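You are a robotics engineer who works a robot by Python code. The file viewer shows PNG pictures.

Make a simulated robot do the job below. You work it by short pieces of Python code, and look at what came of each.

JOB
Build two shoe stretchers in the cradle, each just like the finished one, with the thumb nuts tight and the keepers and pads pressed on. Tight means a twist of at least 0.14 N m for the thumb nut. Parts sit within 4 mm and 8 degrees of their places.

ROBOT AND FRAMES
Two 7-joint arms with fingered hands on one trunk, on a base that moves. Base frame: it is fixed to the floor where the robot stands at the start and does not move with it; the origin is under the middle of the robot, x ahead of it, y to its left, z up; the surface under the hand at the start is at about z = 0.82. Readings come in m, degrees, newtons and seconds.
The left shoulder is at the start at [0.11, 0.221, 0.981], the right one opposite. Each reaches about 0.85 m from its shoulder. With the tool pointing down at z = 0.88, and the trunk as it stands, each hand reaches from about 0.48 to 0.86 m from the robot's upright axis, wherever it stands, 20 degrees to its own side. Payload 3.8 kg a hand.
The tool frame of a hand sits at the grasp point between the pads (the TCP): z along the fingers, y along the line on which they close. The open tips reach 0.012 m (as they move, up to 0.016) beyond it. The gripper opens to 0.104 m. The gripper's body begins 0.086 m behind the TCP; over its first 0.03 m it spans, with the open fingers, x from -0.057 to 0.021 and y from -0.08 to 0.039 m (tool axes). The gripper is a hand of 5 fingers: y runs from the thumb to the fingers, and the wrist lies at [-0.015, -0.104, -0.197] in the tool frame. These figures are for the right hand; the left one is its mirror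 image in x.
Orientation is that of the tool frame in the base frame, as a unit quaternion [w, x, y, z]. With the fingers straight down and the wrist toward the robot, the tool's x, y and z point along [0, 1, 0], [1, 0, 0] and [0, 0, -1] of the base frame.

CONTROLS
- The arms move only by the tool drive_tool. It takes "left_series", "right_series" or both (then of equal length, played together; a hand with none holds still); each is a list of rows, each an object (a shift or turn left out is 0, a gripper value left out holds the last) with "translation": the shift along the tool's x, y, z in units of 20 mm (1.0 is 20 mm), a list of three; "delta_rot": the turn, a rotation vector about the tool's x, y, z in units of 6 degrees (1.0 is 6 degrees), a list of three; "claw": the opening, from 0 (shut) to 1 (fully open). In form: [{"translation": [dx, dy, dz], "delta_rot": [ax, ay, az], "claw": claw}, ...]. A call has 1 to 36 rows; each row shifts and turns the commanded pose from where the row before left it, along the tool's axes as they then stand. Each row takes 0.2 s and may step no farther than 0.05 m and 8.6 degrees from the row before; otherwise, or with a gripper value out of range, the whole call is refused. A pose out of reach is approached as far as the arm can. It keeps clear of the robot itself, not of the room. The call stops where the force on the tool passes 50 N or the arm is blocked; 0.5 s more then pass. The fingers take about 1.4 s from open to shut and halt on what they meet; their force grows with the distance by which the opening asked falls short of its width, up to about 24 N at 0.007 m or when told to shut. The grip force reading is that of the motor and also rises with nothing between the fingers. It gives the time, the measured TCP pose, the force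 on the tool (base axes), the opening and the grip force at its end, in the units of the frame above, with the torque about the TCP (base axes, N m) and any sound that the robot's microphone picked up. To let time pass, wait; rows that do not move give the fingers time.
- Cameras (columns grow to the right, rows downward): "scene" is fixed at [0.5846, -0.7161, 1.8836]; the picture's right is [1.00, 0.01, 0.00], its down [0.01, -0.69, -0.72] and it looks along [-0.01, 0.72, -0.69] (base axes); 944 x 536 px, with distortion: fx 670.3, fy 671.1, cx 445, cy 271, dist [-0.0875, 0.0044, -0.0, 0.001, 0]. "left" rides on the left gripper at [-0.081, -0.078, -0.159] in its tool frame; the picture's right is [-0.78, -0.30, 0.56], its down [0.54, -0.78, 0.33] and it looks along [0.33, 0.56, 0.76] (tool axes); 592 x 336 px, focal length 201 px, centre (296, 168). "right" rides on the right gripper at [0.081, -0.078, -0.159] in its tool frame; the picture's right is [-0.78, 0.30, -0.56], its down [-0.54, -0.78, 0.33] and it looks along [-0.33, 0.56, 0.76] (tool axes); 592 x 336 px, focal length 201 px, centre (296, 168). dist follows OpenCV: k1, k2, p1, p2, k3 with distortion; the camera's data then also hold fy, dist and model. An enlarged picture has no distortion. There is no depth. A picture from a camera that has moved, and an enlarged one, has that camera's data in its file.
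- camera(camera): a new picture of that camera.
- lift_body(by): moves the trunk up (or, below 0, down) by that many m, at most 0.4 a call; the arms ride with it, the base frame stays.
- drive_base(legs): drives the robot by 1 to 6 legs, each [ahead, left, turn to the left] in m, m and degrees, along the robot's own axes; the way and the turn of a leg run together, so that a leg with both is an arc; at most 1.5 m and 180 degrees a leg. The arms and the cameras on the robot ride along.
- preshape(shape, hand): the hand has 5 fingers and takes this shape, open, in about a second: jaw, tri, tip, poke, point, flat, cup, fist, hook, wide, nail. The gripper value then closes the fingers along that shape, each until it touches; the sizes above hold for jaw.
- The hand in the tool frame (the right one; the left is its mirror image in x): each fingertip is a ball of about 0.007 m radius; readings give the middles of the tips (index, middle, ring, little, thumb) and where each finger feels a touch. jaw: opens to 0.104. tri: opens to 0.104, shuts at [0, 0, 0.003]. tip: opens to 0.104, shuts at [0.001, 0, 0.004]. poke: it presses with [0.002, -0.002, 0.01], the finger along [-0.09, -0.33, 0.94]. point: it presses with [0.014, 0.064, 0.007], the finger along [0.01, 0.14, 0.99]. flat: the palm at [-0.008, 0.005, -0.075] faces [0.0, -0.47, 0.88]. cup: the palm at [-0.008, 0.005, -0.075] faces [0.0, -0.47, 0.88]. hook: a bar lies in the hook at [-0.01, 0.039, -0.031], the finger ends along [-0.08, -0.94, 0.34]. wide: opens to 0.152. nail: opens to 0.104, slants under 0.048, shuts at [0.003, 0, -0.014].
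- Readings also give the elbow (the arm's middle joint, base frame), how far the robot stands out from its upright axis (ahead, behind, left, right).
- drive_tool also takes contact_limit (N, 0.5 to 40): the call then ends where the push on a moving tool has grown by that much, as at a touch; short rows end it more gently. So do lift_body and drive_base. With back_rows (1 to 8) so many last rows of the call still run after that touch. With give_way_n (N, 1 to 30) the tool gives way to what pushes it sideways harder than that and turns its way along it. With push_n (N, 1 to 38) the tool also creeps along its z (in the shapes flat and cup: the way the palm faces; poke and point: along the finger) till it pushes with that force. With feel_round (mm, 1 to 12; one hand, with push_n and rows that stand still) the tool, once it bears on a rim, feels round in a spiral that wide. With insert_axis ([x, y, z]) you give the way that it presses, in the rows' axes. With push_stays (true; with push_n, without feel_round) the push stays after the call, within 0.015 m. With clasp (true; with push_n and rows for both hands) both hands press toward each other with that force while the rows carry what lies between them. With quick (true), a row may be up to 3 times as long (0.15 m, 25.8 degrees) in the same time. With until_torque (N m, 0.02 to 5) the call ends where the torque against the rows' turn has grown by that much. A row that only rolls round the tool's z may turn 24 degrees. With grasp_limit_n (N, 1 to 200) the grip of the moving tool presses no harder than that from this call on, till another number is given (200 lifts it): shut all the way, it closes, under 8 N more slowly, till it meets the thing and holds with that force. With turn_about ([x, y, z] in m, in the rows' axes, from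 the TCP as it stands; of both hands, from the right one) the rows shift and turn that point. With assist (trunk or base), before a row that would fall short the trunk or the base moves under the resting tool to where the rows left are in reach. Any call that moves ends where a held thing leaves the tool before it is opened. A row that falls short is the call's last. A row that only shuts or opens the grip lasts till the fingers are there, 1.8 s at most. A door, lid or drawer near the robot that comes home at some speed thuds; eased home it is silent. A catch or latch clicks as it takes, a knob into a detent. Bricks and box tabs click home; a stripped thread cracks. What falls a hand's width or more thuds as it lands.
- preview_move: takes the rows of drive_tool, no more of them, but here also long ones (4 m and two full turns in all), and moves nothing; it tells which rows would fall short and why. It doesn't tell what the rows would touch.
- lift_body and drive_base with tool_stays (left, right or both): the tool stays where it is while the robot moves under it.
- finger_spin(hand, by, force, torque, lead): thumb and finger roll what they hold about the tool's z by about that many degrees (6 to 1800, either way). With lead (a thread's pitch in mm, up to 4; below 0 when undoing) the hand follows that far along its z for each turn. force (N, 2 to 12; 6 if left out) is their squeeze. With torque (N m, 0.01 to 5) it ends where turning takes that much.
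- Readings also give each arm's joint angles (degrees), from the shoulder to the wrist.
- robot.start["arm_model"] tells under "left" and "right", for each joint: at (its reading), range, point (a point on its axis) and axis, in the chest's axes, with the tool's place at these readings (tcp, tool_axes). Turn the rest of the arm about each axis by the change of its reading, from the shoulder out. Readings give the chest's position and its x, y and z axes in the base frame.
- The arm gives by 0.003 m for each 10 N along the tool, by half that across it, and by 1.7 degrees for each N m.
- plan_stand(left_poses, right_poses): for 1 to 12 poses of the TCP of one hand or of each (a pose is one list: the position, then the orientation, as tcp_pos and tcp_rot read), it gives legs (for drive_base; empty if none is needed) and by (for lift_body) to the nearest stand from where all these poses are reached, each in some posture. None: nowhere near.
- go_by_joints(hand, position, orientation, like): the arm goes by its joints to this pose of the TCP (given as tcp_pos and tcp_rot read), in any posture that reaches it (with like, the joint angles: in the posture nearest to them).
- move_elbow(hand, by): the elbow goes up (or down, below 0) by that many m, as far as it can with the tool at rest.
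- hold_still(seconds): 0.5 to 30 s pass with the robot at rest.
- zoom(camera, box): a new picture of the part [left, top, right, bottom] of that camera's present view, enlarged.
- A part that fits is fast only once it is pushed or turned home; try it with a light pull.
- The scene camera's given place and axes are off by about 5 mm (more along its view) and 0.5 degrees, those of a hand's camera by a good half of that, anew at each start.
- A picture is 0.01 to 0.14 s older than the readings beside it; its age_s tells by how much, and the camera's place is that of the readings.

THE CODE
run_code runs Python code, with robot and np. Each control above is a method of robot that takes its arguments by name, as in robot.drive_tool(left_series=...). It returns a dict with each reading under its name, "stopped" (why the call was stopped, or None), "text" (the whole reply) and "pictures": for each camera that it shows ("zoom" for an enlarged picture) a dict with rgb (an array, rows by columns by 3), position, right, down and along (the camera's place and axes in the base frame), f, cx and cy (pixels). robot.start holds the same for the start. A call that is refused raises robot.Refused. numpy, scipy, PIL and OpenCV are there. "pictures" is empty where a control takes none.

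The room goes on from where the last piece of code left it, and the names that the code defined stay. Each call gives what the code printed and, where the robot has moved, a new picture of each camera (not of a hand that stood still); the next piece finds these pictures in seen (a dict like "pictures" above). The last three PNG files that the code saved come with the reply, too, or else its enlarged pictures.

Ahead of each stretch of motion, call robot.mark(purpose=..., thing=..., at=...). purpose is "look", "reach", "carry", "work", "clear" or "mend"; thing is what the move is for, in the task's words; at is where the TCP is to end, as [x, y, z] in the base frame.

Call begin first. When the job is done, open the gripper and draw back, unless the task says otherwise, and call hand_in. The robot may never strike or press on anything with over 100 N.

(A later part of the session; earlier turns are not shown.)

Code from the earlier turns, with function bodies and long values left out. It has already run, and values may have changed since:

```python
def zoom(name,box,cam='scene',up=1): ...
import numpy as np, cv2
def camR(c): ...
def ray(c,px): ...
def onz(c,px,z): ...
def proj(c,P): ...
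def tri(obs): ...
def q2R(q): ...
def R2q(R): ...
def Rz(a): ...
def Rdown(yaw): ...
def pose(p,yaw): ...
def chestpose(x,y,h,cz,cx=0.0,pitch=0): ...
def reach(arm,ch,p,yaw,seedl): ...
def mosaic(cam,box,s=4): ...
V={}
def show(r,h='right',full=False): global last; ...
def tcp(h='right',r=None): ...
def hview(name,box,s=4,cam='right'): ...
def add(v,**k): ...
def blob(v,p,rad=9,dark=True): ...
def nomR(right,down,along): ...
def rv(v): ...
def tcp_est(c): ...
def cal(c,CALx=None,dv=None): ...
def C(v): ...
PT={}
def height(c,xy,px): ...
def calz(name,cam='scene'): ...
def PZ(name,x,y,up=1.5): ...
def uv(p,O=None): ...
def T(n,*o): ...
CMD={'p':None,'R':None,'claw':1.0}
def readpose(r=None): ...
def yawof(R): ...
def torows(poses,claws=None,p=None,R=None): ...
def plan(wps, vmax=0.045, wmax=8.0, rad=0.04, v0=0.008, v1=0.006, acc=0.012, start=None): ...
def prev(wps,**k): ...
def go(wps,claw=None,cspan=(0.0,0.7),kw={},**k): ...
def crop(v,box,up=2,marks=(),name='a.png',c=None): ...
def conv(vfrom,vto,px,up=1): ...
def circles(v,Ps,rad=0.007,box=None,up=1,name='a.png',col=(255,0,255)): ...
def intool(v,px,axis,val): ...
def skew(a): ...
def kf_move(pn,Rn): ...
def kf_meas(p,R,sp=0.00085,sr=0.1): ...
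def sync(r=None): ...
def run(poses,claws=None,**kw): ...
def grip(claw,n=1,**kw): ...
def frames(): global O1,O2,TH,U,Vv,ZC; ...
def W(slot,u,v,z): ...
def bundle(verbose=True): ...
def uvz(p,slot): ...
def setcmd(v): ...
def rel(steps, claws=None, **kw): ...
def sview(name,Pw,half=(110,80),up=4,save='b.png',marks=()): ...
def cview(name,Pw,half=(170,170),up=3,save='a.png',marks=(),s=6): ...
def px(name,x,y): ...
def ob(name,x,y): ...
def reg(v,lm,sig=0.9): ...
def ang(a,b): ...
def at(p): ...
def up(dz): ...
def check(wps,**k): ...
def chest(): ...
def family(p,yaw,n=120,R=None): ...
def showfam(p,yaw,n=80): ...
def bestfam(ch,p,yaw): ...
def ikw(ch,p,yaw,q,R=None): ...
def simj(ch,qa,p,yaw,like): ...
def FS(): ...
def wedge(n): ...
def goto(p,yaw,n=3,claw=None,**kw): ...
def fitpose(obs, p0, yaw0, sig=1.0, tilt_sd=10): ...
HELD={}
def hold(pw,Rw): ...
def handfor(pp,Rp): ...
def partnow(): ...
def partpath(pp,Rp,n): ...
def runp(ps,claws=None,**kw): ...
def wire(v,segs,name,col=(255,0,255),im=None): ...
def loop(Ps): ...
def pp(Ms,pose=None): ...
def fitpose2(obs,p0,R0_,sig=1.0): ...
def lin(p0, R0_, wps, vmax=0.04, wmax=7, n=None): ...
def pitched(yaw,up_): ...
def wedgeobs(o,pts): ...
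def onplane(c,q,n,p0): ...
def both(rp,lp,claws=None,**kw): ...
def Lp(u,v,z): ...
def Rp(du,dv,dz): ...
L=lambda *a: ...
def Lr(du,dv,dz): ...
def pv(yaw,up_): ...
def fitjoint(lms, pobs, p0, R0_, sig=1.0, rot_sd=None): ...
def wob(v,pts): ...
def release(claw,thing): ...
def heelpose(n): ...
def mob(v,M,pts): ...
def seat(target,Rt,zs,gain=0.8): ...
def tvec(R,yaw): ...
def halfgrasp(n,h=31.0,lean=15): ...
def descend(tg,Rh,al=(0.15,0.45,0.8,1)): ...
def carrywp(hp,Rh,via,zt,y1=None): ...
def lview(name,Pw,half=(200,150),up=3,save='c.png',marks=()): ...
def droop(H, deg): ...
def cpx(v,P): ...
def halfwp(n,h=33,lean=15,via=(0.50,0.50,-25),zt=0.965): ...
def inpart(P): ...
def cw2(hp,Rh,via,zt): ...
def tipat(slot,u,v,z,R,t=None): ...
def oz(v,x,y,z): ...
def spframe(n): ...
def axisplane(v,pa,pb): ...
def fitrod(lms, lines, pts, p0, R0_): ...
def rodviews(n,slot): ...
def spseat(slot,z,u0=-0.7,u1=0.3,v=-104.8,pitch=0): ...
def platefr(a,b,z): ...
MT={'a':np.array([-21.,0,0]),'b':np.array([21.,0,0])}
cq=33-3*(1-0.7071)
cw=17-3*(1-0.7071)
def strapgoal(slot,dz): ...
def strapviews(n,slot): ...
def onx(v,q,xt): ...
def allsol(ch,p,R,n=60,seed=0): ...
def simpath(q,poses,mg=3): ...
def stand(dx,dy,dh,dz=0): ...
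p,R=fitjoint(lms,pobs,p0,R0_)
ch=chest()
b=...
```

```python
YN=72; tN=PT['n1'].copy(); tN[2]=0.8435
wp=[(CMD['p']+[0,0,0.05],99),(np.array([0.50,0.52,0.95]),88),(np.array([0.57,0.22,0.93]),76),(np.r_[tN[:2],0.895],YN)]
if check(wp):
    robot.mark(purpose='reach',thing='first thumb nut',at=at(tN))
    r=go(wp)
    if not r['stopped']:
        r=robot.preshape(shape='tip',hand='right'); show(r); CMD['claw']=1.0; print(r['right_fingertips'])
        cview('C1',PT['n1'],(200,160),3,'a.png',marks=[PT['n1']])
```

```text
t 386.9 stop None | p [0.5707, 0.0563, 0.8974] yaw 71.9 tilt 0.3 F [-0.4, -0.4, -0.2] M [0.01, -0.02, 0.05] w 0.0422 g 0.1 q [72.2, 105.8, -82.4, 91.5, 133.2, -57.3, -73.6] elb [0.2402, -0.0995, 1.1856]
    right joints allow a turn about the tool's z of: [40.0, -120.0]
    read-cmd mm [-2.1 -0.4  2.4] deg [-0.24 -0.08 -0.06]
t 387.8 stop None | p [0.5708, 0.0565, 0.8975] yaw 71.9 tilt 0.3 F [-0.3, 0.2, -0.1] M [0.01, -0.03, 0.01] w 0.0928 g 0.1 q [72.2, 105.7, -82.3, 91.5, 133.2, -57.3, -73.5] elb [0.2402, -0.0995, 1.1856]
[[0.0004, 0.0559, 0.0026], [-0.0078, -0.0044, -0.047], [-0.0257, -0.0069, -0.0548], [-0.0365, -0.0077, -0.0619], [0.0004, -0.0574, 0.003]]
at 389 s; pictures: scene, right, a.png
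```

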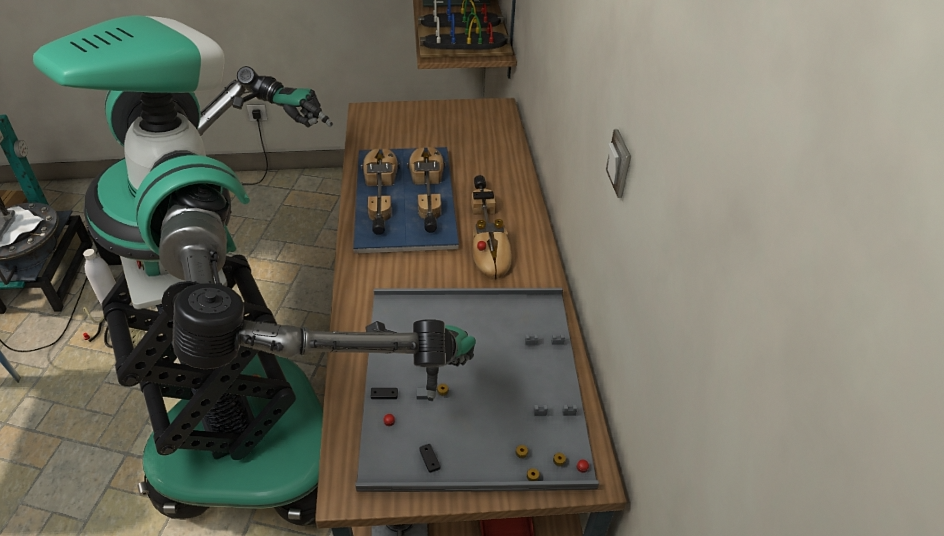

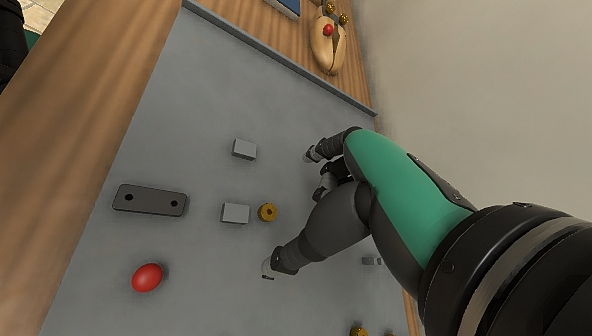

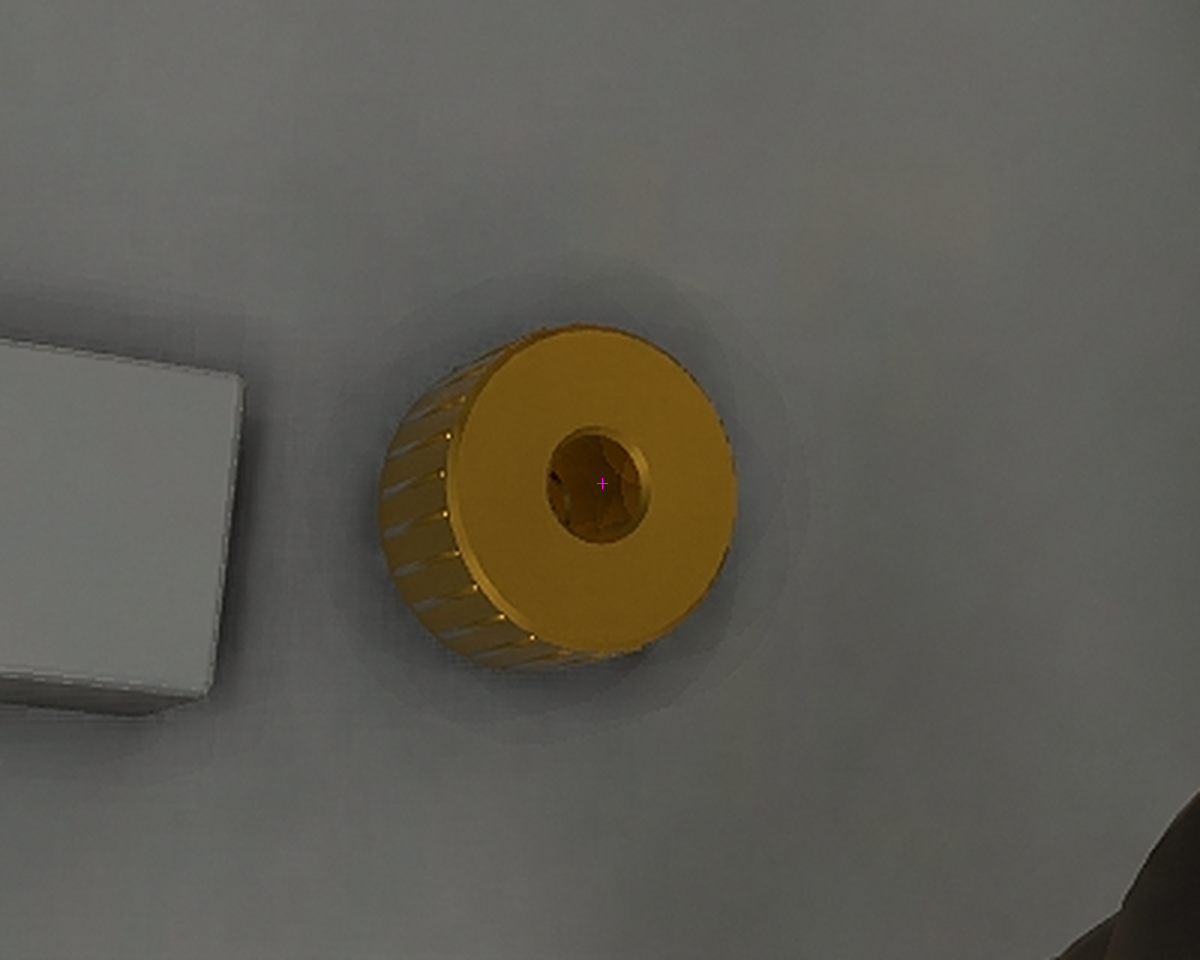

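```python
setcmd('C1'); n_=oz('C1',599,485,0.8439); print(n_)
Rn=Rdown(YN); tg=n_-Rn@np.array([0.0008,-0.0005,0]); tg[2]=0.8435
ps=descend(tg,Rn,al=(0.12,0.32,0.55,0.76,0.9,0.97,1)); r=runp(ps,[0.8,0.6,0.42,0.32,0.32,0.32,0.32]); print(r['right_fingertips'])
cview('C2',PT['n1'],(200,160),3,'a.png',marks=[PT['n1']])
```

```text
[0.5726 0.0565 0.8439]
t 392.4 stop None | p [0.5744, 0.0556, 0.8433] yaw 71.8 tilt 0.4 F [-0.4, -0.1, -0.1] M [-0.01, 0.01, -0.01] w 0.0337 g 0.1 q [70.4, 101.7, -88.9, 87.7, 138.1, -51.5, -80.8] elb [0.258, -0.0917, 1.1748]
    right joints allow a turn about the tool's z of: [40.0, -120.0]
    read-cmd mm [ 0.9 -1.2 -0.2] deg [ 0.32 -0.17 -0.19]
[[-0.0002, 0.0215, 0.0034], [-0.0084, -0.0036, -0.0476], [-0.0249, -0.0076, -0.0559], [-0.0361, -0.0085, -0.0632], [0.0011, -0.0231, 0.0022]]
at 392 s; pictures: scene, right, a.png
```

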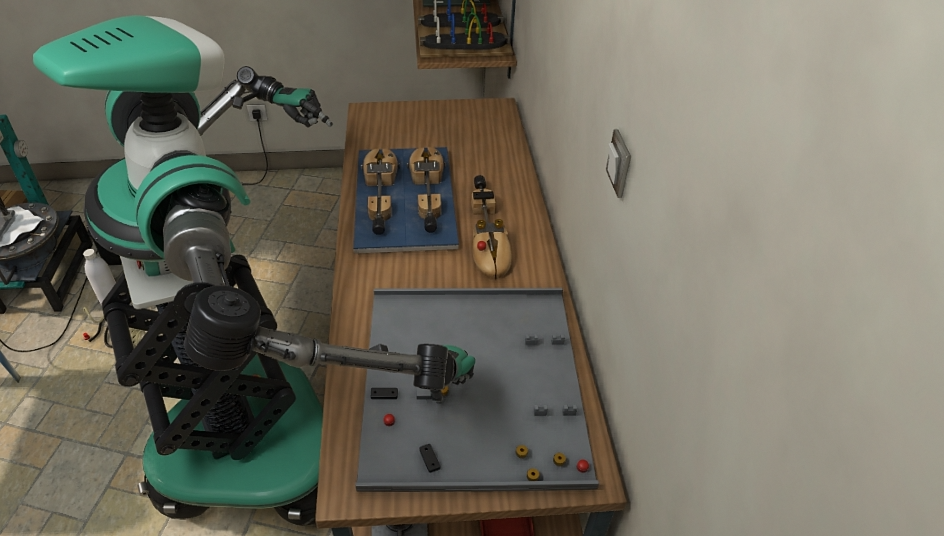

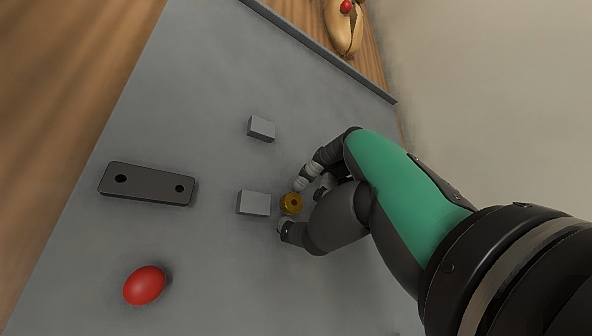

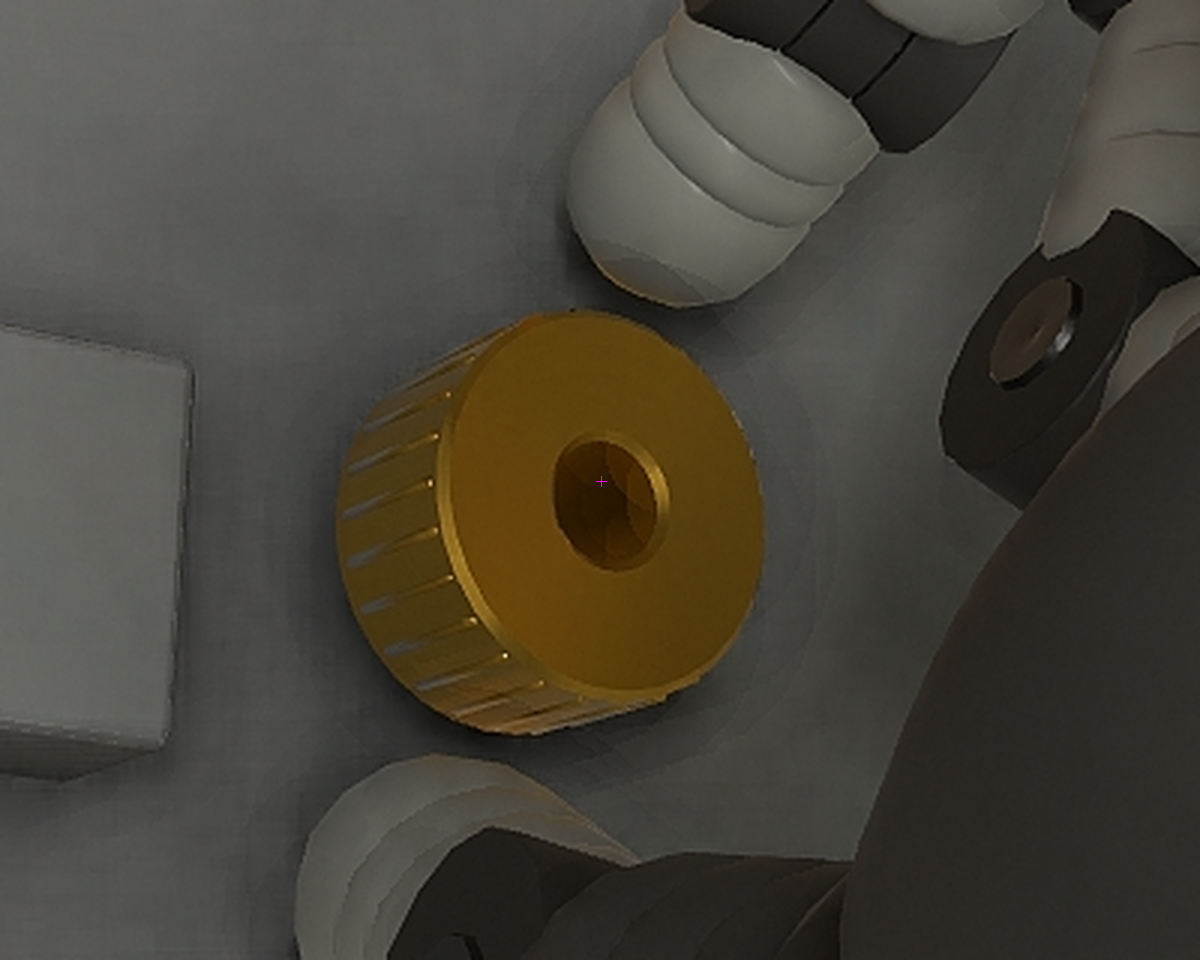

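```python
pT,RT=C('C2')['T']; n_=oz('C2',611,501,0.8439); print(n_,(RT.T@(n_-pT)*1000).round(1))
for q in [(688,190),(436,893)]: print((intool('C2',px('C2',*q),2,0.003)*1000).round(1))
```

```text
[0.5734 0.0557 0.8439] [ 0.2 -0.2 -0.6]
[ 0.1 21.1  3. ]
[  0.6 -22.2   3. ]
at 392 s; pictures: none, as the robot has not moved
```

```python
setcmd('C2')
r=grip(0,2,grasp_limit_n=8)
cview('C3',PT['n1'],(200,160),3,'a.png',marks=[PT['n1']])
```

```text
t 394.1 stop None | p [0.5744, 0.0555, 0.8433] yaw 71.8 tilt 0.4 F [0.2, -1.1, -0.4] M [0.04, 0.03, 0.0] w 0.0156 g 8.2 q [70.4, 101.8, -88.9, 87.7, 138.1, -51.5, -80.8] elb [0.258, -0.0917, 1.1748]
    left_mean force: [0.07, 0.07, 0.13]
    right_mean force: [0.09, 0.04, 0.19]
    right_touch: [[-0.0003, 0.0091, 0.0041], -, -, -, [0.0012, -0.0104, 0.0036]]
    right joints allow a turn about the tool's z of: [40.0, -120.0]
    tips [0.0001, 0.0147, 0.0044] [0.0001, -0.016, 0.0029]
at 394 s; pictures: scene, right, a.png
```

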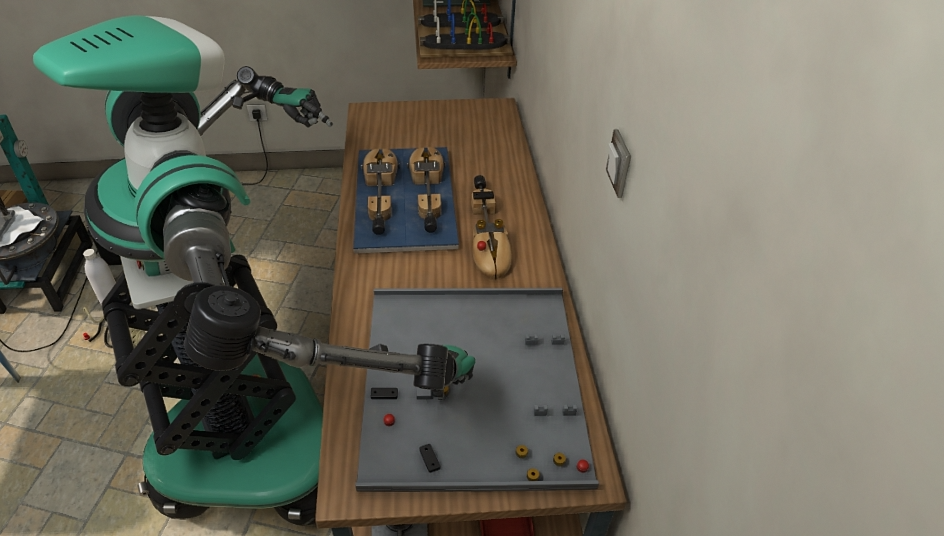

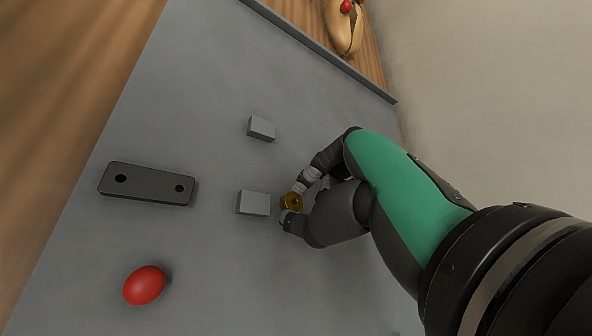

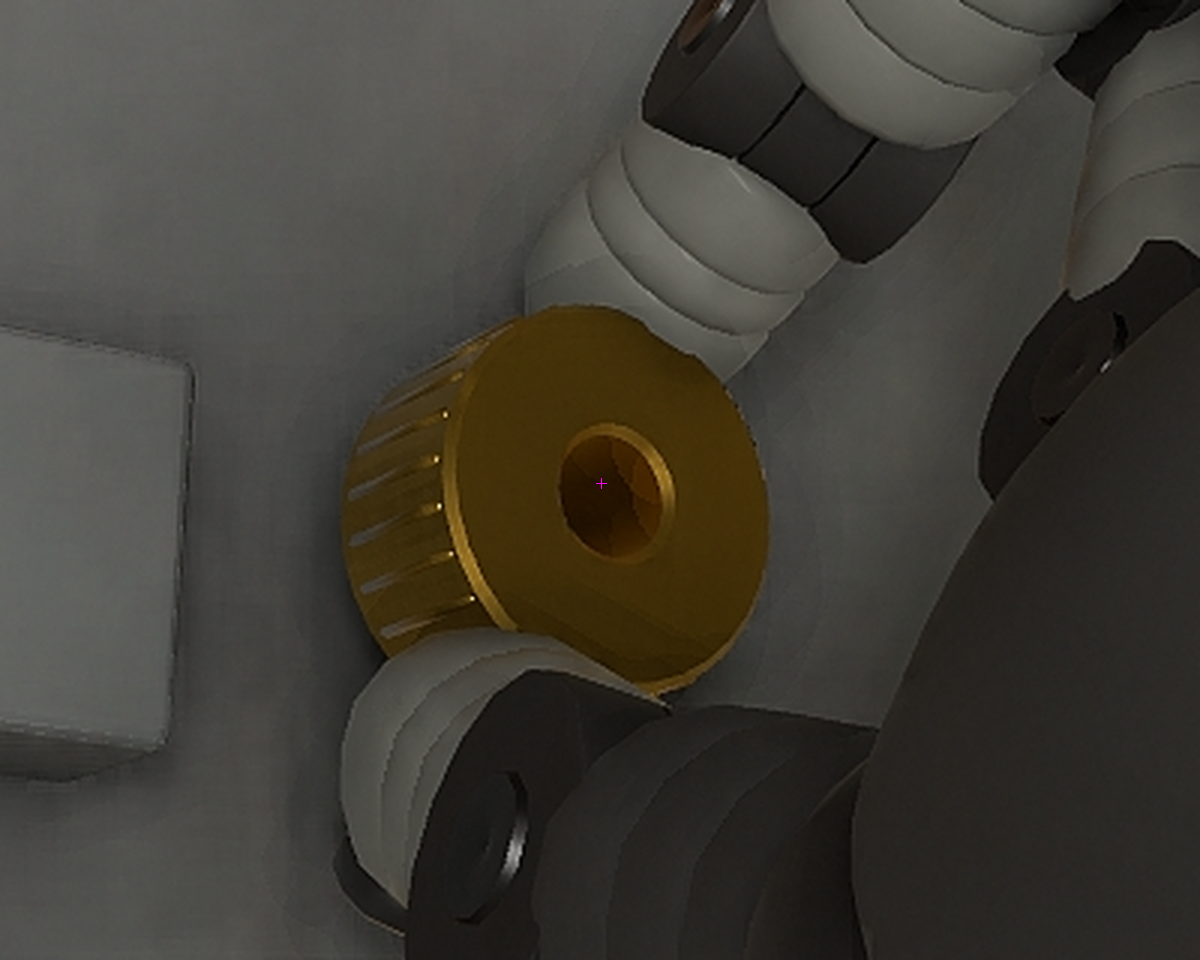

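```python
def nutviews(n,stud,dz=0.008):
    p,R=partnow(); mk=[p,p-R[:,2]*0.016,PT[stud]]; c_=PT[stud]+[0,0,dz]
    cview(n,c_,(200,160),3,'a.png',marks=mk); sview(n+'s',c_,(100,80),5,'b.png',marks=mk); lview(n+'l',c_,(130,100),4.5,'c.png',marks=mk)
n_=oz('C3',617,493,0.8439); pT,RT=C('C3')['T']; HELD['t']=RT.T@(n_-pT); HELD['R']=RT.T@np.eye(3); print(HELD['t']*1000)
YP=62; Rh=Rdown(YP); hp=PT['t1W']+[0,0,0.021]-Rh@HELD['t']
wp=[(CMD['p']+[0,0,0.06],YN),(np.array([0.54,0.3,0.94]),68),(np.array([0.43,0.6,0.955]),64),(np.r_[hp[:2],0.95],YP),(hp,YP)]
if check(wp,vmax=0.04):
    robot.mark(purpose='carry',thing='first thumb nut',at=at(hp))
    r=go(wp,vmax=0.04); print(r['right_fingertips']); nutviews('C4','t1W')
```

```text
[ 0.0754  0.5626 -0.5933]
t 399.2 stop None | p [0.3737, 0.733, 0.9145] yaw 62.3 tilt 0.4 F [-0.9, -0.4, 0.1] M [-0.02, -0.02, 0.0] w 0.0156 g 7.6 q [82.0, 7.3, -80.2, 84.4, 48.8, -69.0, 45.3] elb [0.3909, 0.3112, 1.0884]
    right_touch: [[-0.0004, 0.0098, 0.0041], -, -, -, [0.0006, -0.0099, 0.0032]]
    right joints allow a turn about the tool's z of: [80.0, -90.0]
    read-cmd mm [-2.7  0.8 -2.9] deg [-0.31  0.19  0.34]
[[0.0001, 0.0147, 0.0044], [-0.0081, -0.0026, -0.0595], [-0.0257, -0.0052, -0.0647], [-0.0371, -0.0056, -0.0711], [0.0001, -0.016, 0.0029]]
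at 399 s; pictures: scene, right, a.png, b.png, c.png
```

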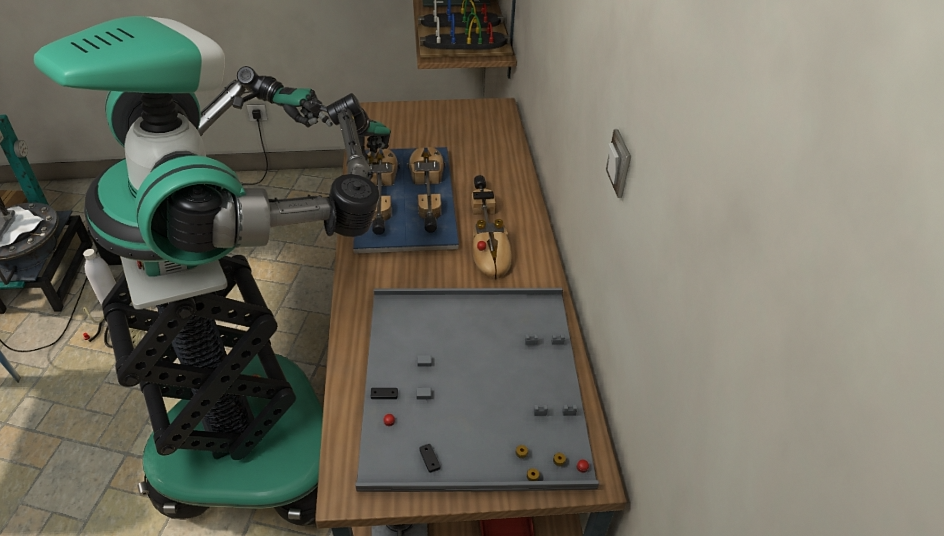

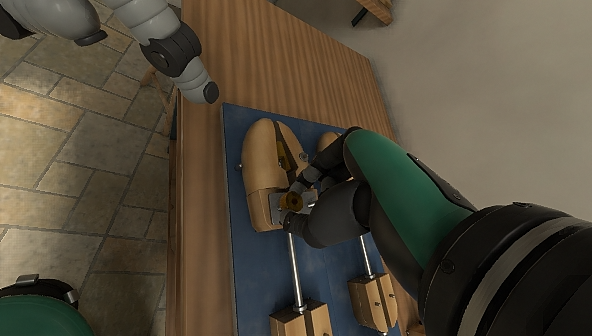

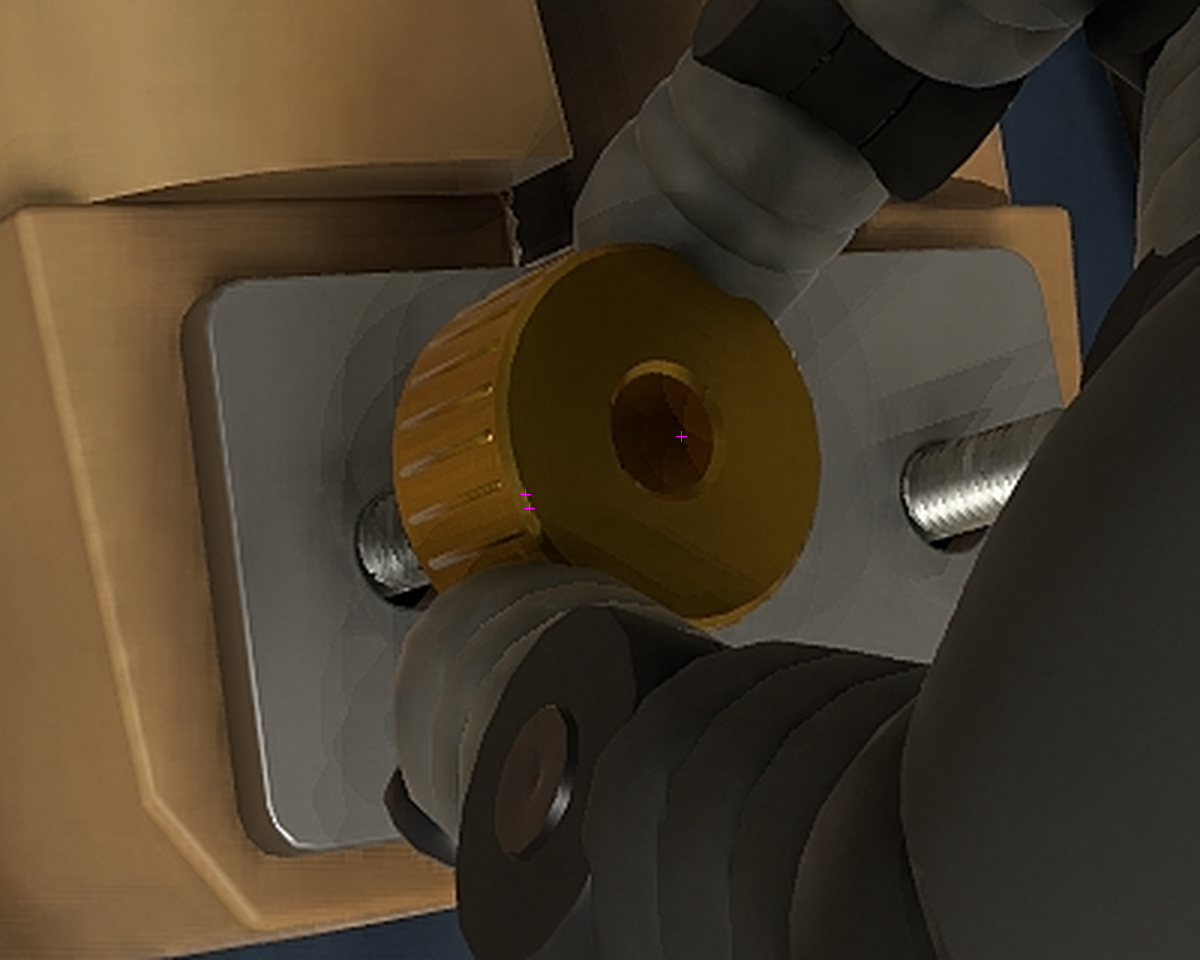

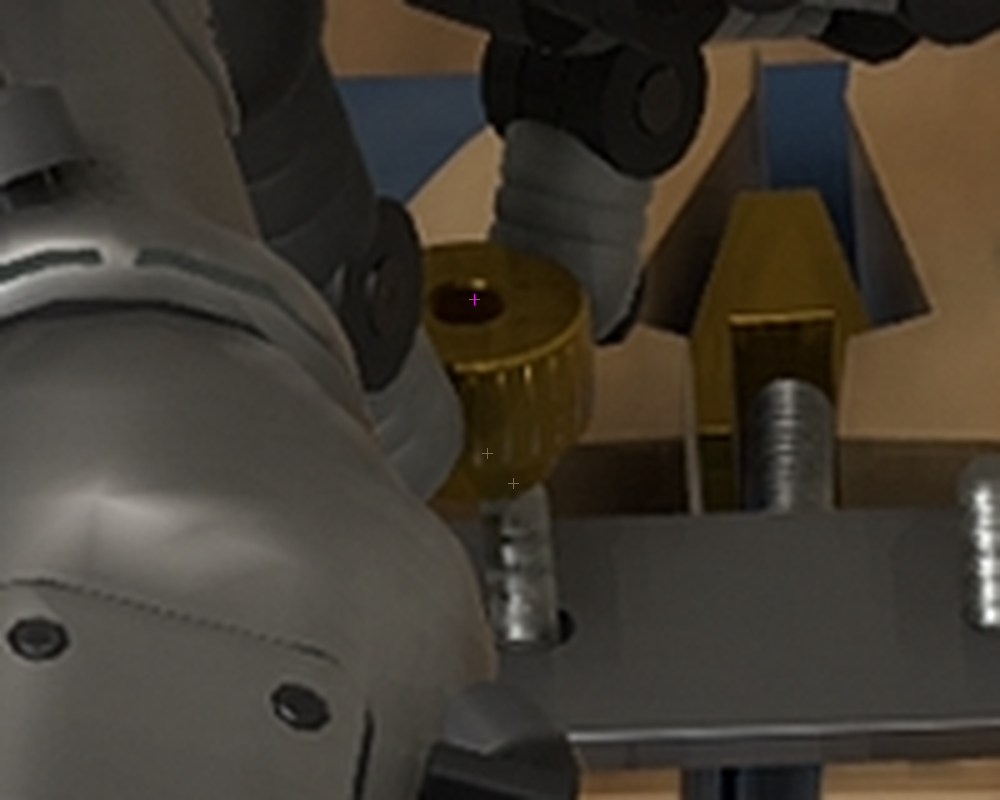

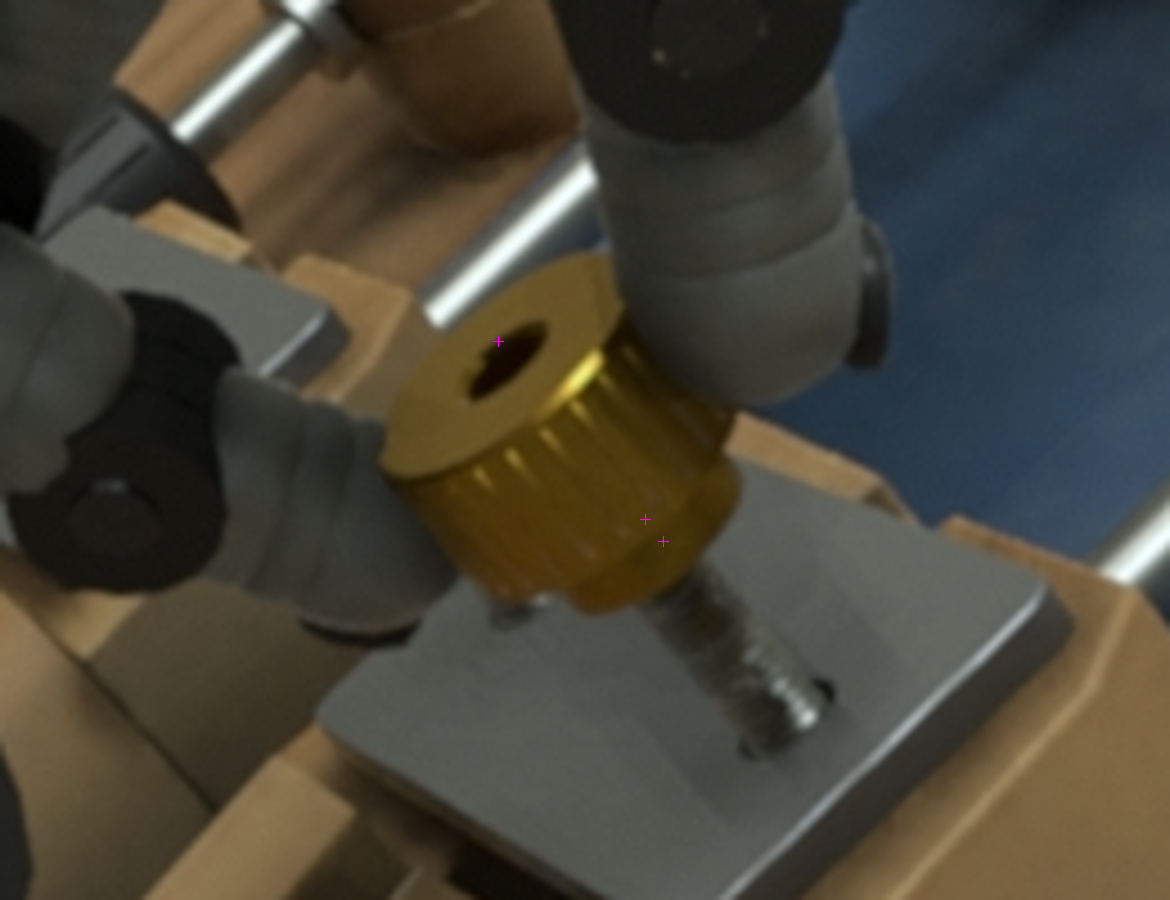

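```python
# the seated strap of slot 1 as a set of landmarks
p0,R0_=strapgoal(1,0); p0[2]=ZC+0.0417
lms=[('B8','t1W',(386,346)),('B8l','t1W',(716,553)),('B8l','t1E',(514,457))]
pobs=[('B8',MT['a'],(289,410)),('B8',(-cq,cw,0),(252,166)),('B8',(-cq,-cw,0),(77,508)),('B8s',(cq,cw,0),(877,491)),('B8s',(cq,-cw,0),(877,648)),
      ('B8l',(-cq,-cw,0),(1033,560)),('B8l',(-cq,cw,0),(737,846)),('B8l',(cq,-cw,0),(693,423)),('B8l',MT['a'],(822,671)),('B8l',MT['b'],(612,568))]
p,R=fitjoint(lms,pobs,p0,R0_,rot_sd=1); print(uvz(p,1))
for k,m in dict(NW=(-cq,cw,0),SW=(-cq,-cw,0),SE=(cq,-cw,0),NE=(cq,cw,0)).items(): PT['s1'+k]=pp([m],(p,R))[0]
print({k:cpx('C4',PT['s1'+k]) for k in('NW','SW','NE')},{k:cpx('C4l',PT['s1'+k]) for k in('NE','SW')})
```

```text
res [0.7 1.3 0.6 1.  3.  1.7 0.8 1.6 0.7 1.2 1.2 0.4 0.9] sd [0.2 0.2 0.2] [0.5 0.3 0.2] dv [array([-0.6, -0.1,  0.2]), array([ 0.2, -1.4,  0.8])] rot [-1.3  0.1  0.2]
[ 0.2 -0.3 42.2]
{'NW': (np.float64(218.0), np.float64(313.0)), 'SW': (np.float64(294.0), np.float64(859.0)), 'NE': (np.float64(1029.0), np.float64(273.0))} {'NE': (np.float64(328.0), np.float64(693.0)), 'SW': (np.float64(1049.0), np.float64(552.0))}
at 399 s; pictures: none, as the robot has not moved
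```

```python
p0,R0_=partnow()
lms=[('C4','s1NW',(219,292)),('C4','s1SW',(287,838)),('C4','s1NE',(1021,259)),('C4l','s1SW',(1043,588)),('C4l','s1NE',(322,718))]
pobs=[('C4',(0,0,0),(667,430)),('C4s',(0,0,0),(467,304)),('C4l',(0,0,0),(506,359))]
p,R=fitjoint(lms,pobs,p0,R0_,rot_sd=1); print(uvz(p,1),uvz(PT['t1W'],1)); pT,RT=C('C4')['T']; print(RT.T@(p-pT)*1000,uvz(pT,1),uvz(CMD['p'],1))
def ring(p,r,dz,n=24): return [p+[r*np.cos(a)/1000,r*np.sin(a)/1000,dz/1000] for a in np.linspace(0,2*np.pi,n,endpoint=False)]
def over(v,Ps,name):
    c=C(v); return crop(v,V[v]['box'],V[v]['up'],marks=[proj(c,m)[0] for m in Ps],name=name)
Ps=ring(p,11,-0.5)+ring(p,11,-11.5)+ring(p,7.5,-16)+ring(PT['t1W'],3,-15,10)
over('C4',Ps,'a.png'); over('C4s',Ps,'b.png'); over('C4l',Ps,'c.png')
```

```text
res [1.7 0.8 0.9 1.4 0.3 0.2 0.4 0.4] sd [0.3 0.2 0.3] [1. 1. 1.] dv [array([ 0. , -1.2,  0.3]), array([ 0.3, -1.3,  0.9])] rot [ -0.5   0.2 -13.9]
[-24.5   0.1  76.2] [-21.7   0.4  57.1]
[ 0.2537  0.3702 -1.0182] [-24.4  -0.4  75.1] [-23.9   0.4  75.4]
at 399 s; pictures: a.png, b.png, c.png
```

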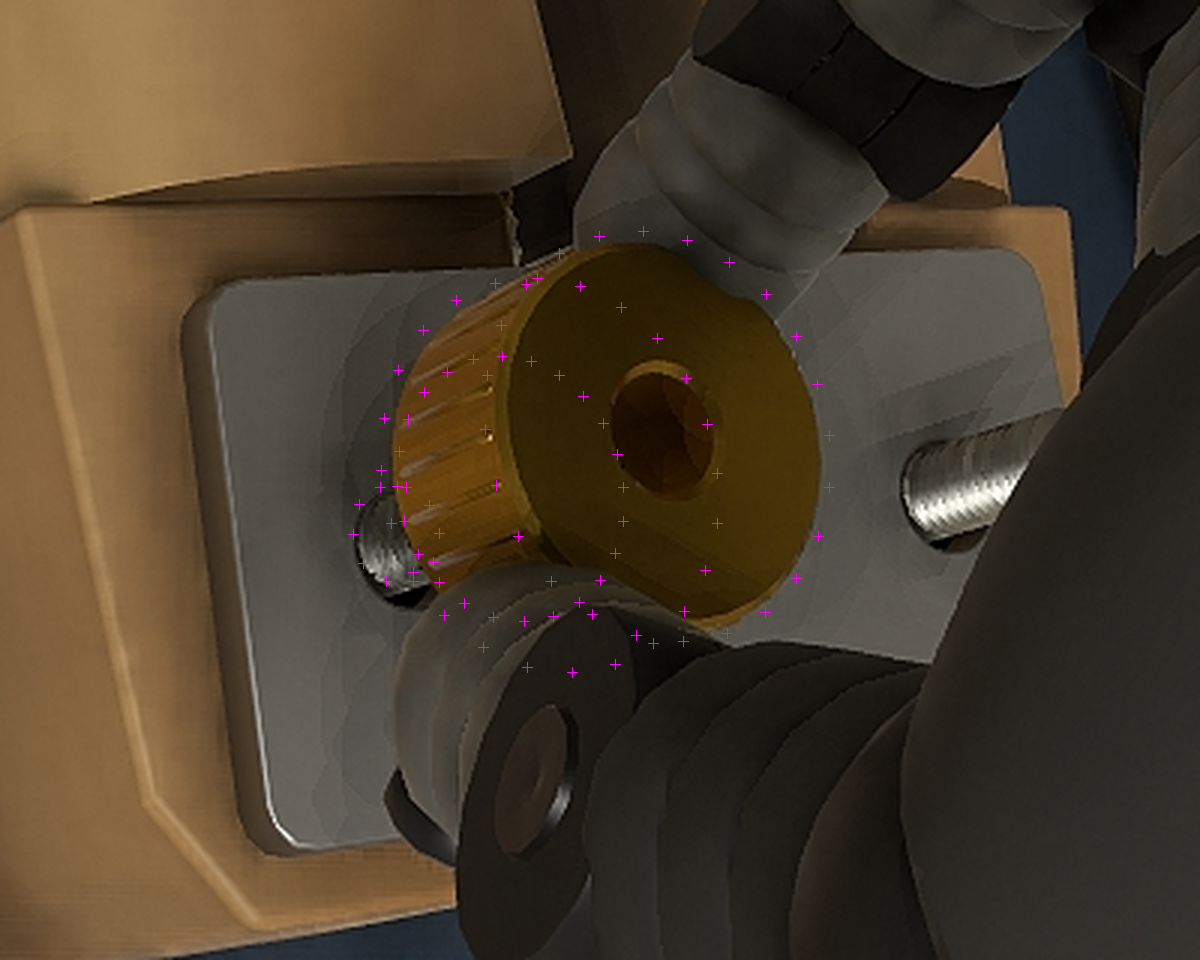

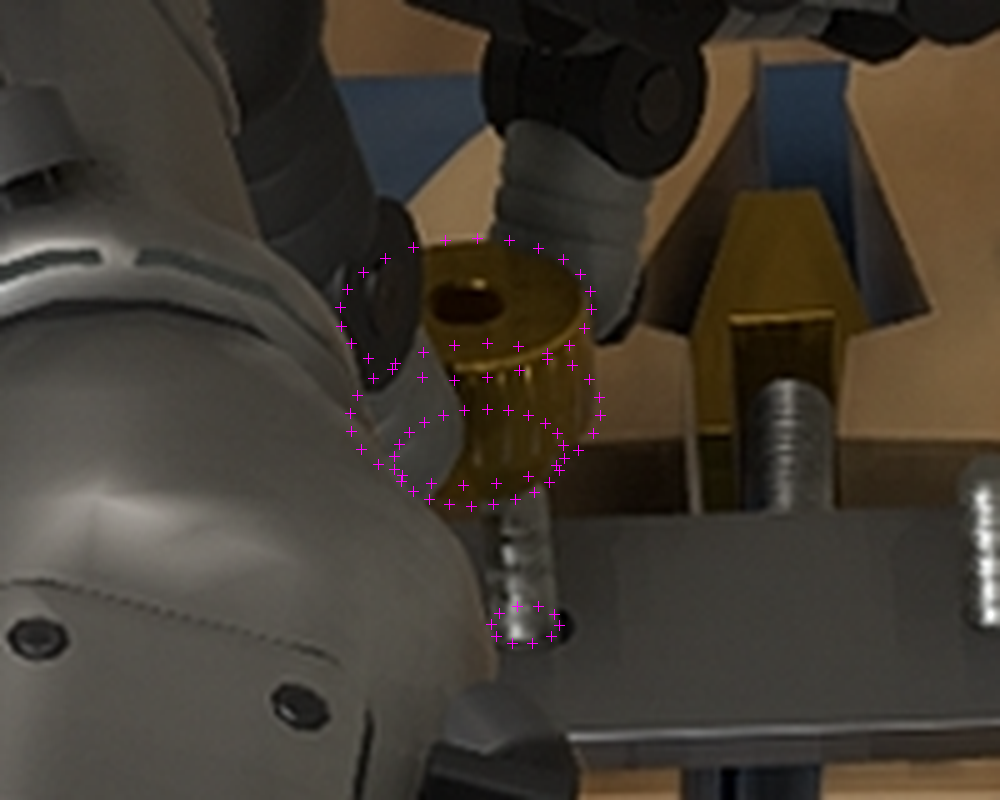

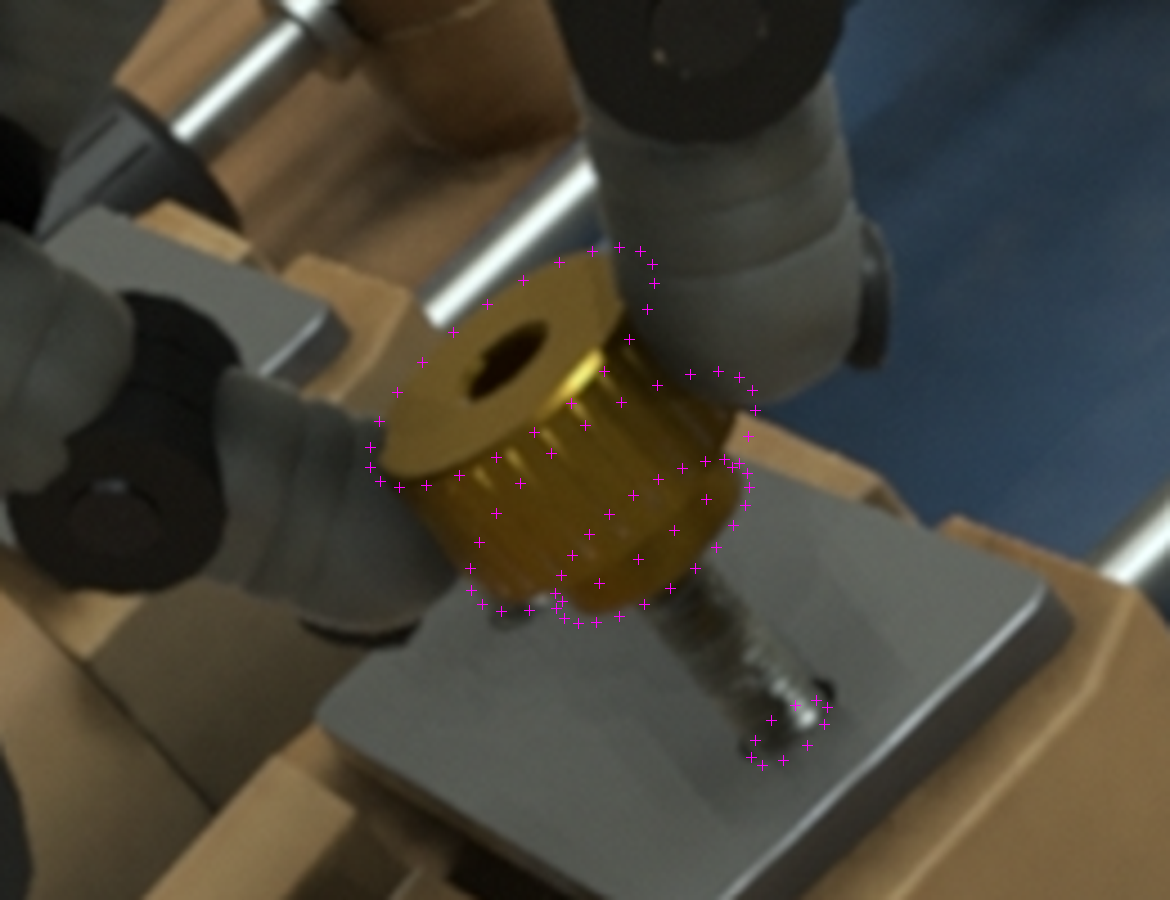

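```python
setcmd('C4'); hold(p,np.eye(3))
r=rel([(2.0,0.2,-0.3),(2.8,0.3,-1.5),(2.8,0.3,-3.5),(2.8,0.3,-5.5),(2.8,0.3,-7.5),(2.8,0.3,-9.5),(2.8,0.3,-11.5),(2.8,0.3,-13.5)],contact_limit=2.5)
print(uvz(partnow()[0],1)); nutviews('C5','t1W')
```

```text
t 401.1 stop None | p [0.3768, 0.7325, 0.9025] yaw 62.2 tilt 0.3 F [0.1, 0.4, -0.1] M [-0.01, 0.0, -0.01] w 0.0156 g 8.1 q [80.8, 7.3, -80.7, 83.7, 47.9, -67.7, 45.0] elb [0.3896, 0.3095, 1.0793]
    right_touch: [[-0.0001, 0.0093, 0.0045], -, -, -, [0.0013, -0.0096, 0.0025]]
    right joints allow a turn about the tool's z of: [80.0, -90.0]
    read-cmd mm [0.  0.3 0.9] deg [ 0.15 -0.04 -0.13]
[-21.6   0.4  62.9]
at 401 s; pictures: scene, right, a.png, b.png, c.png
```

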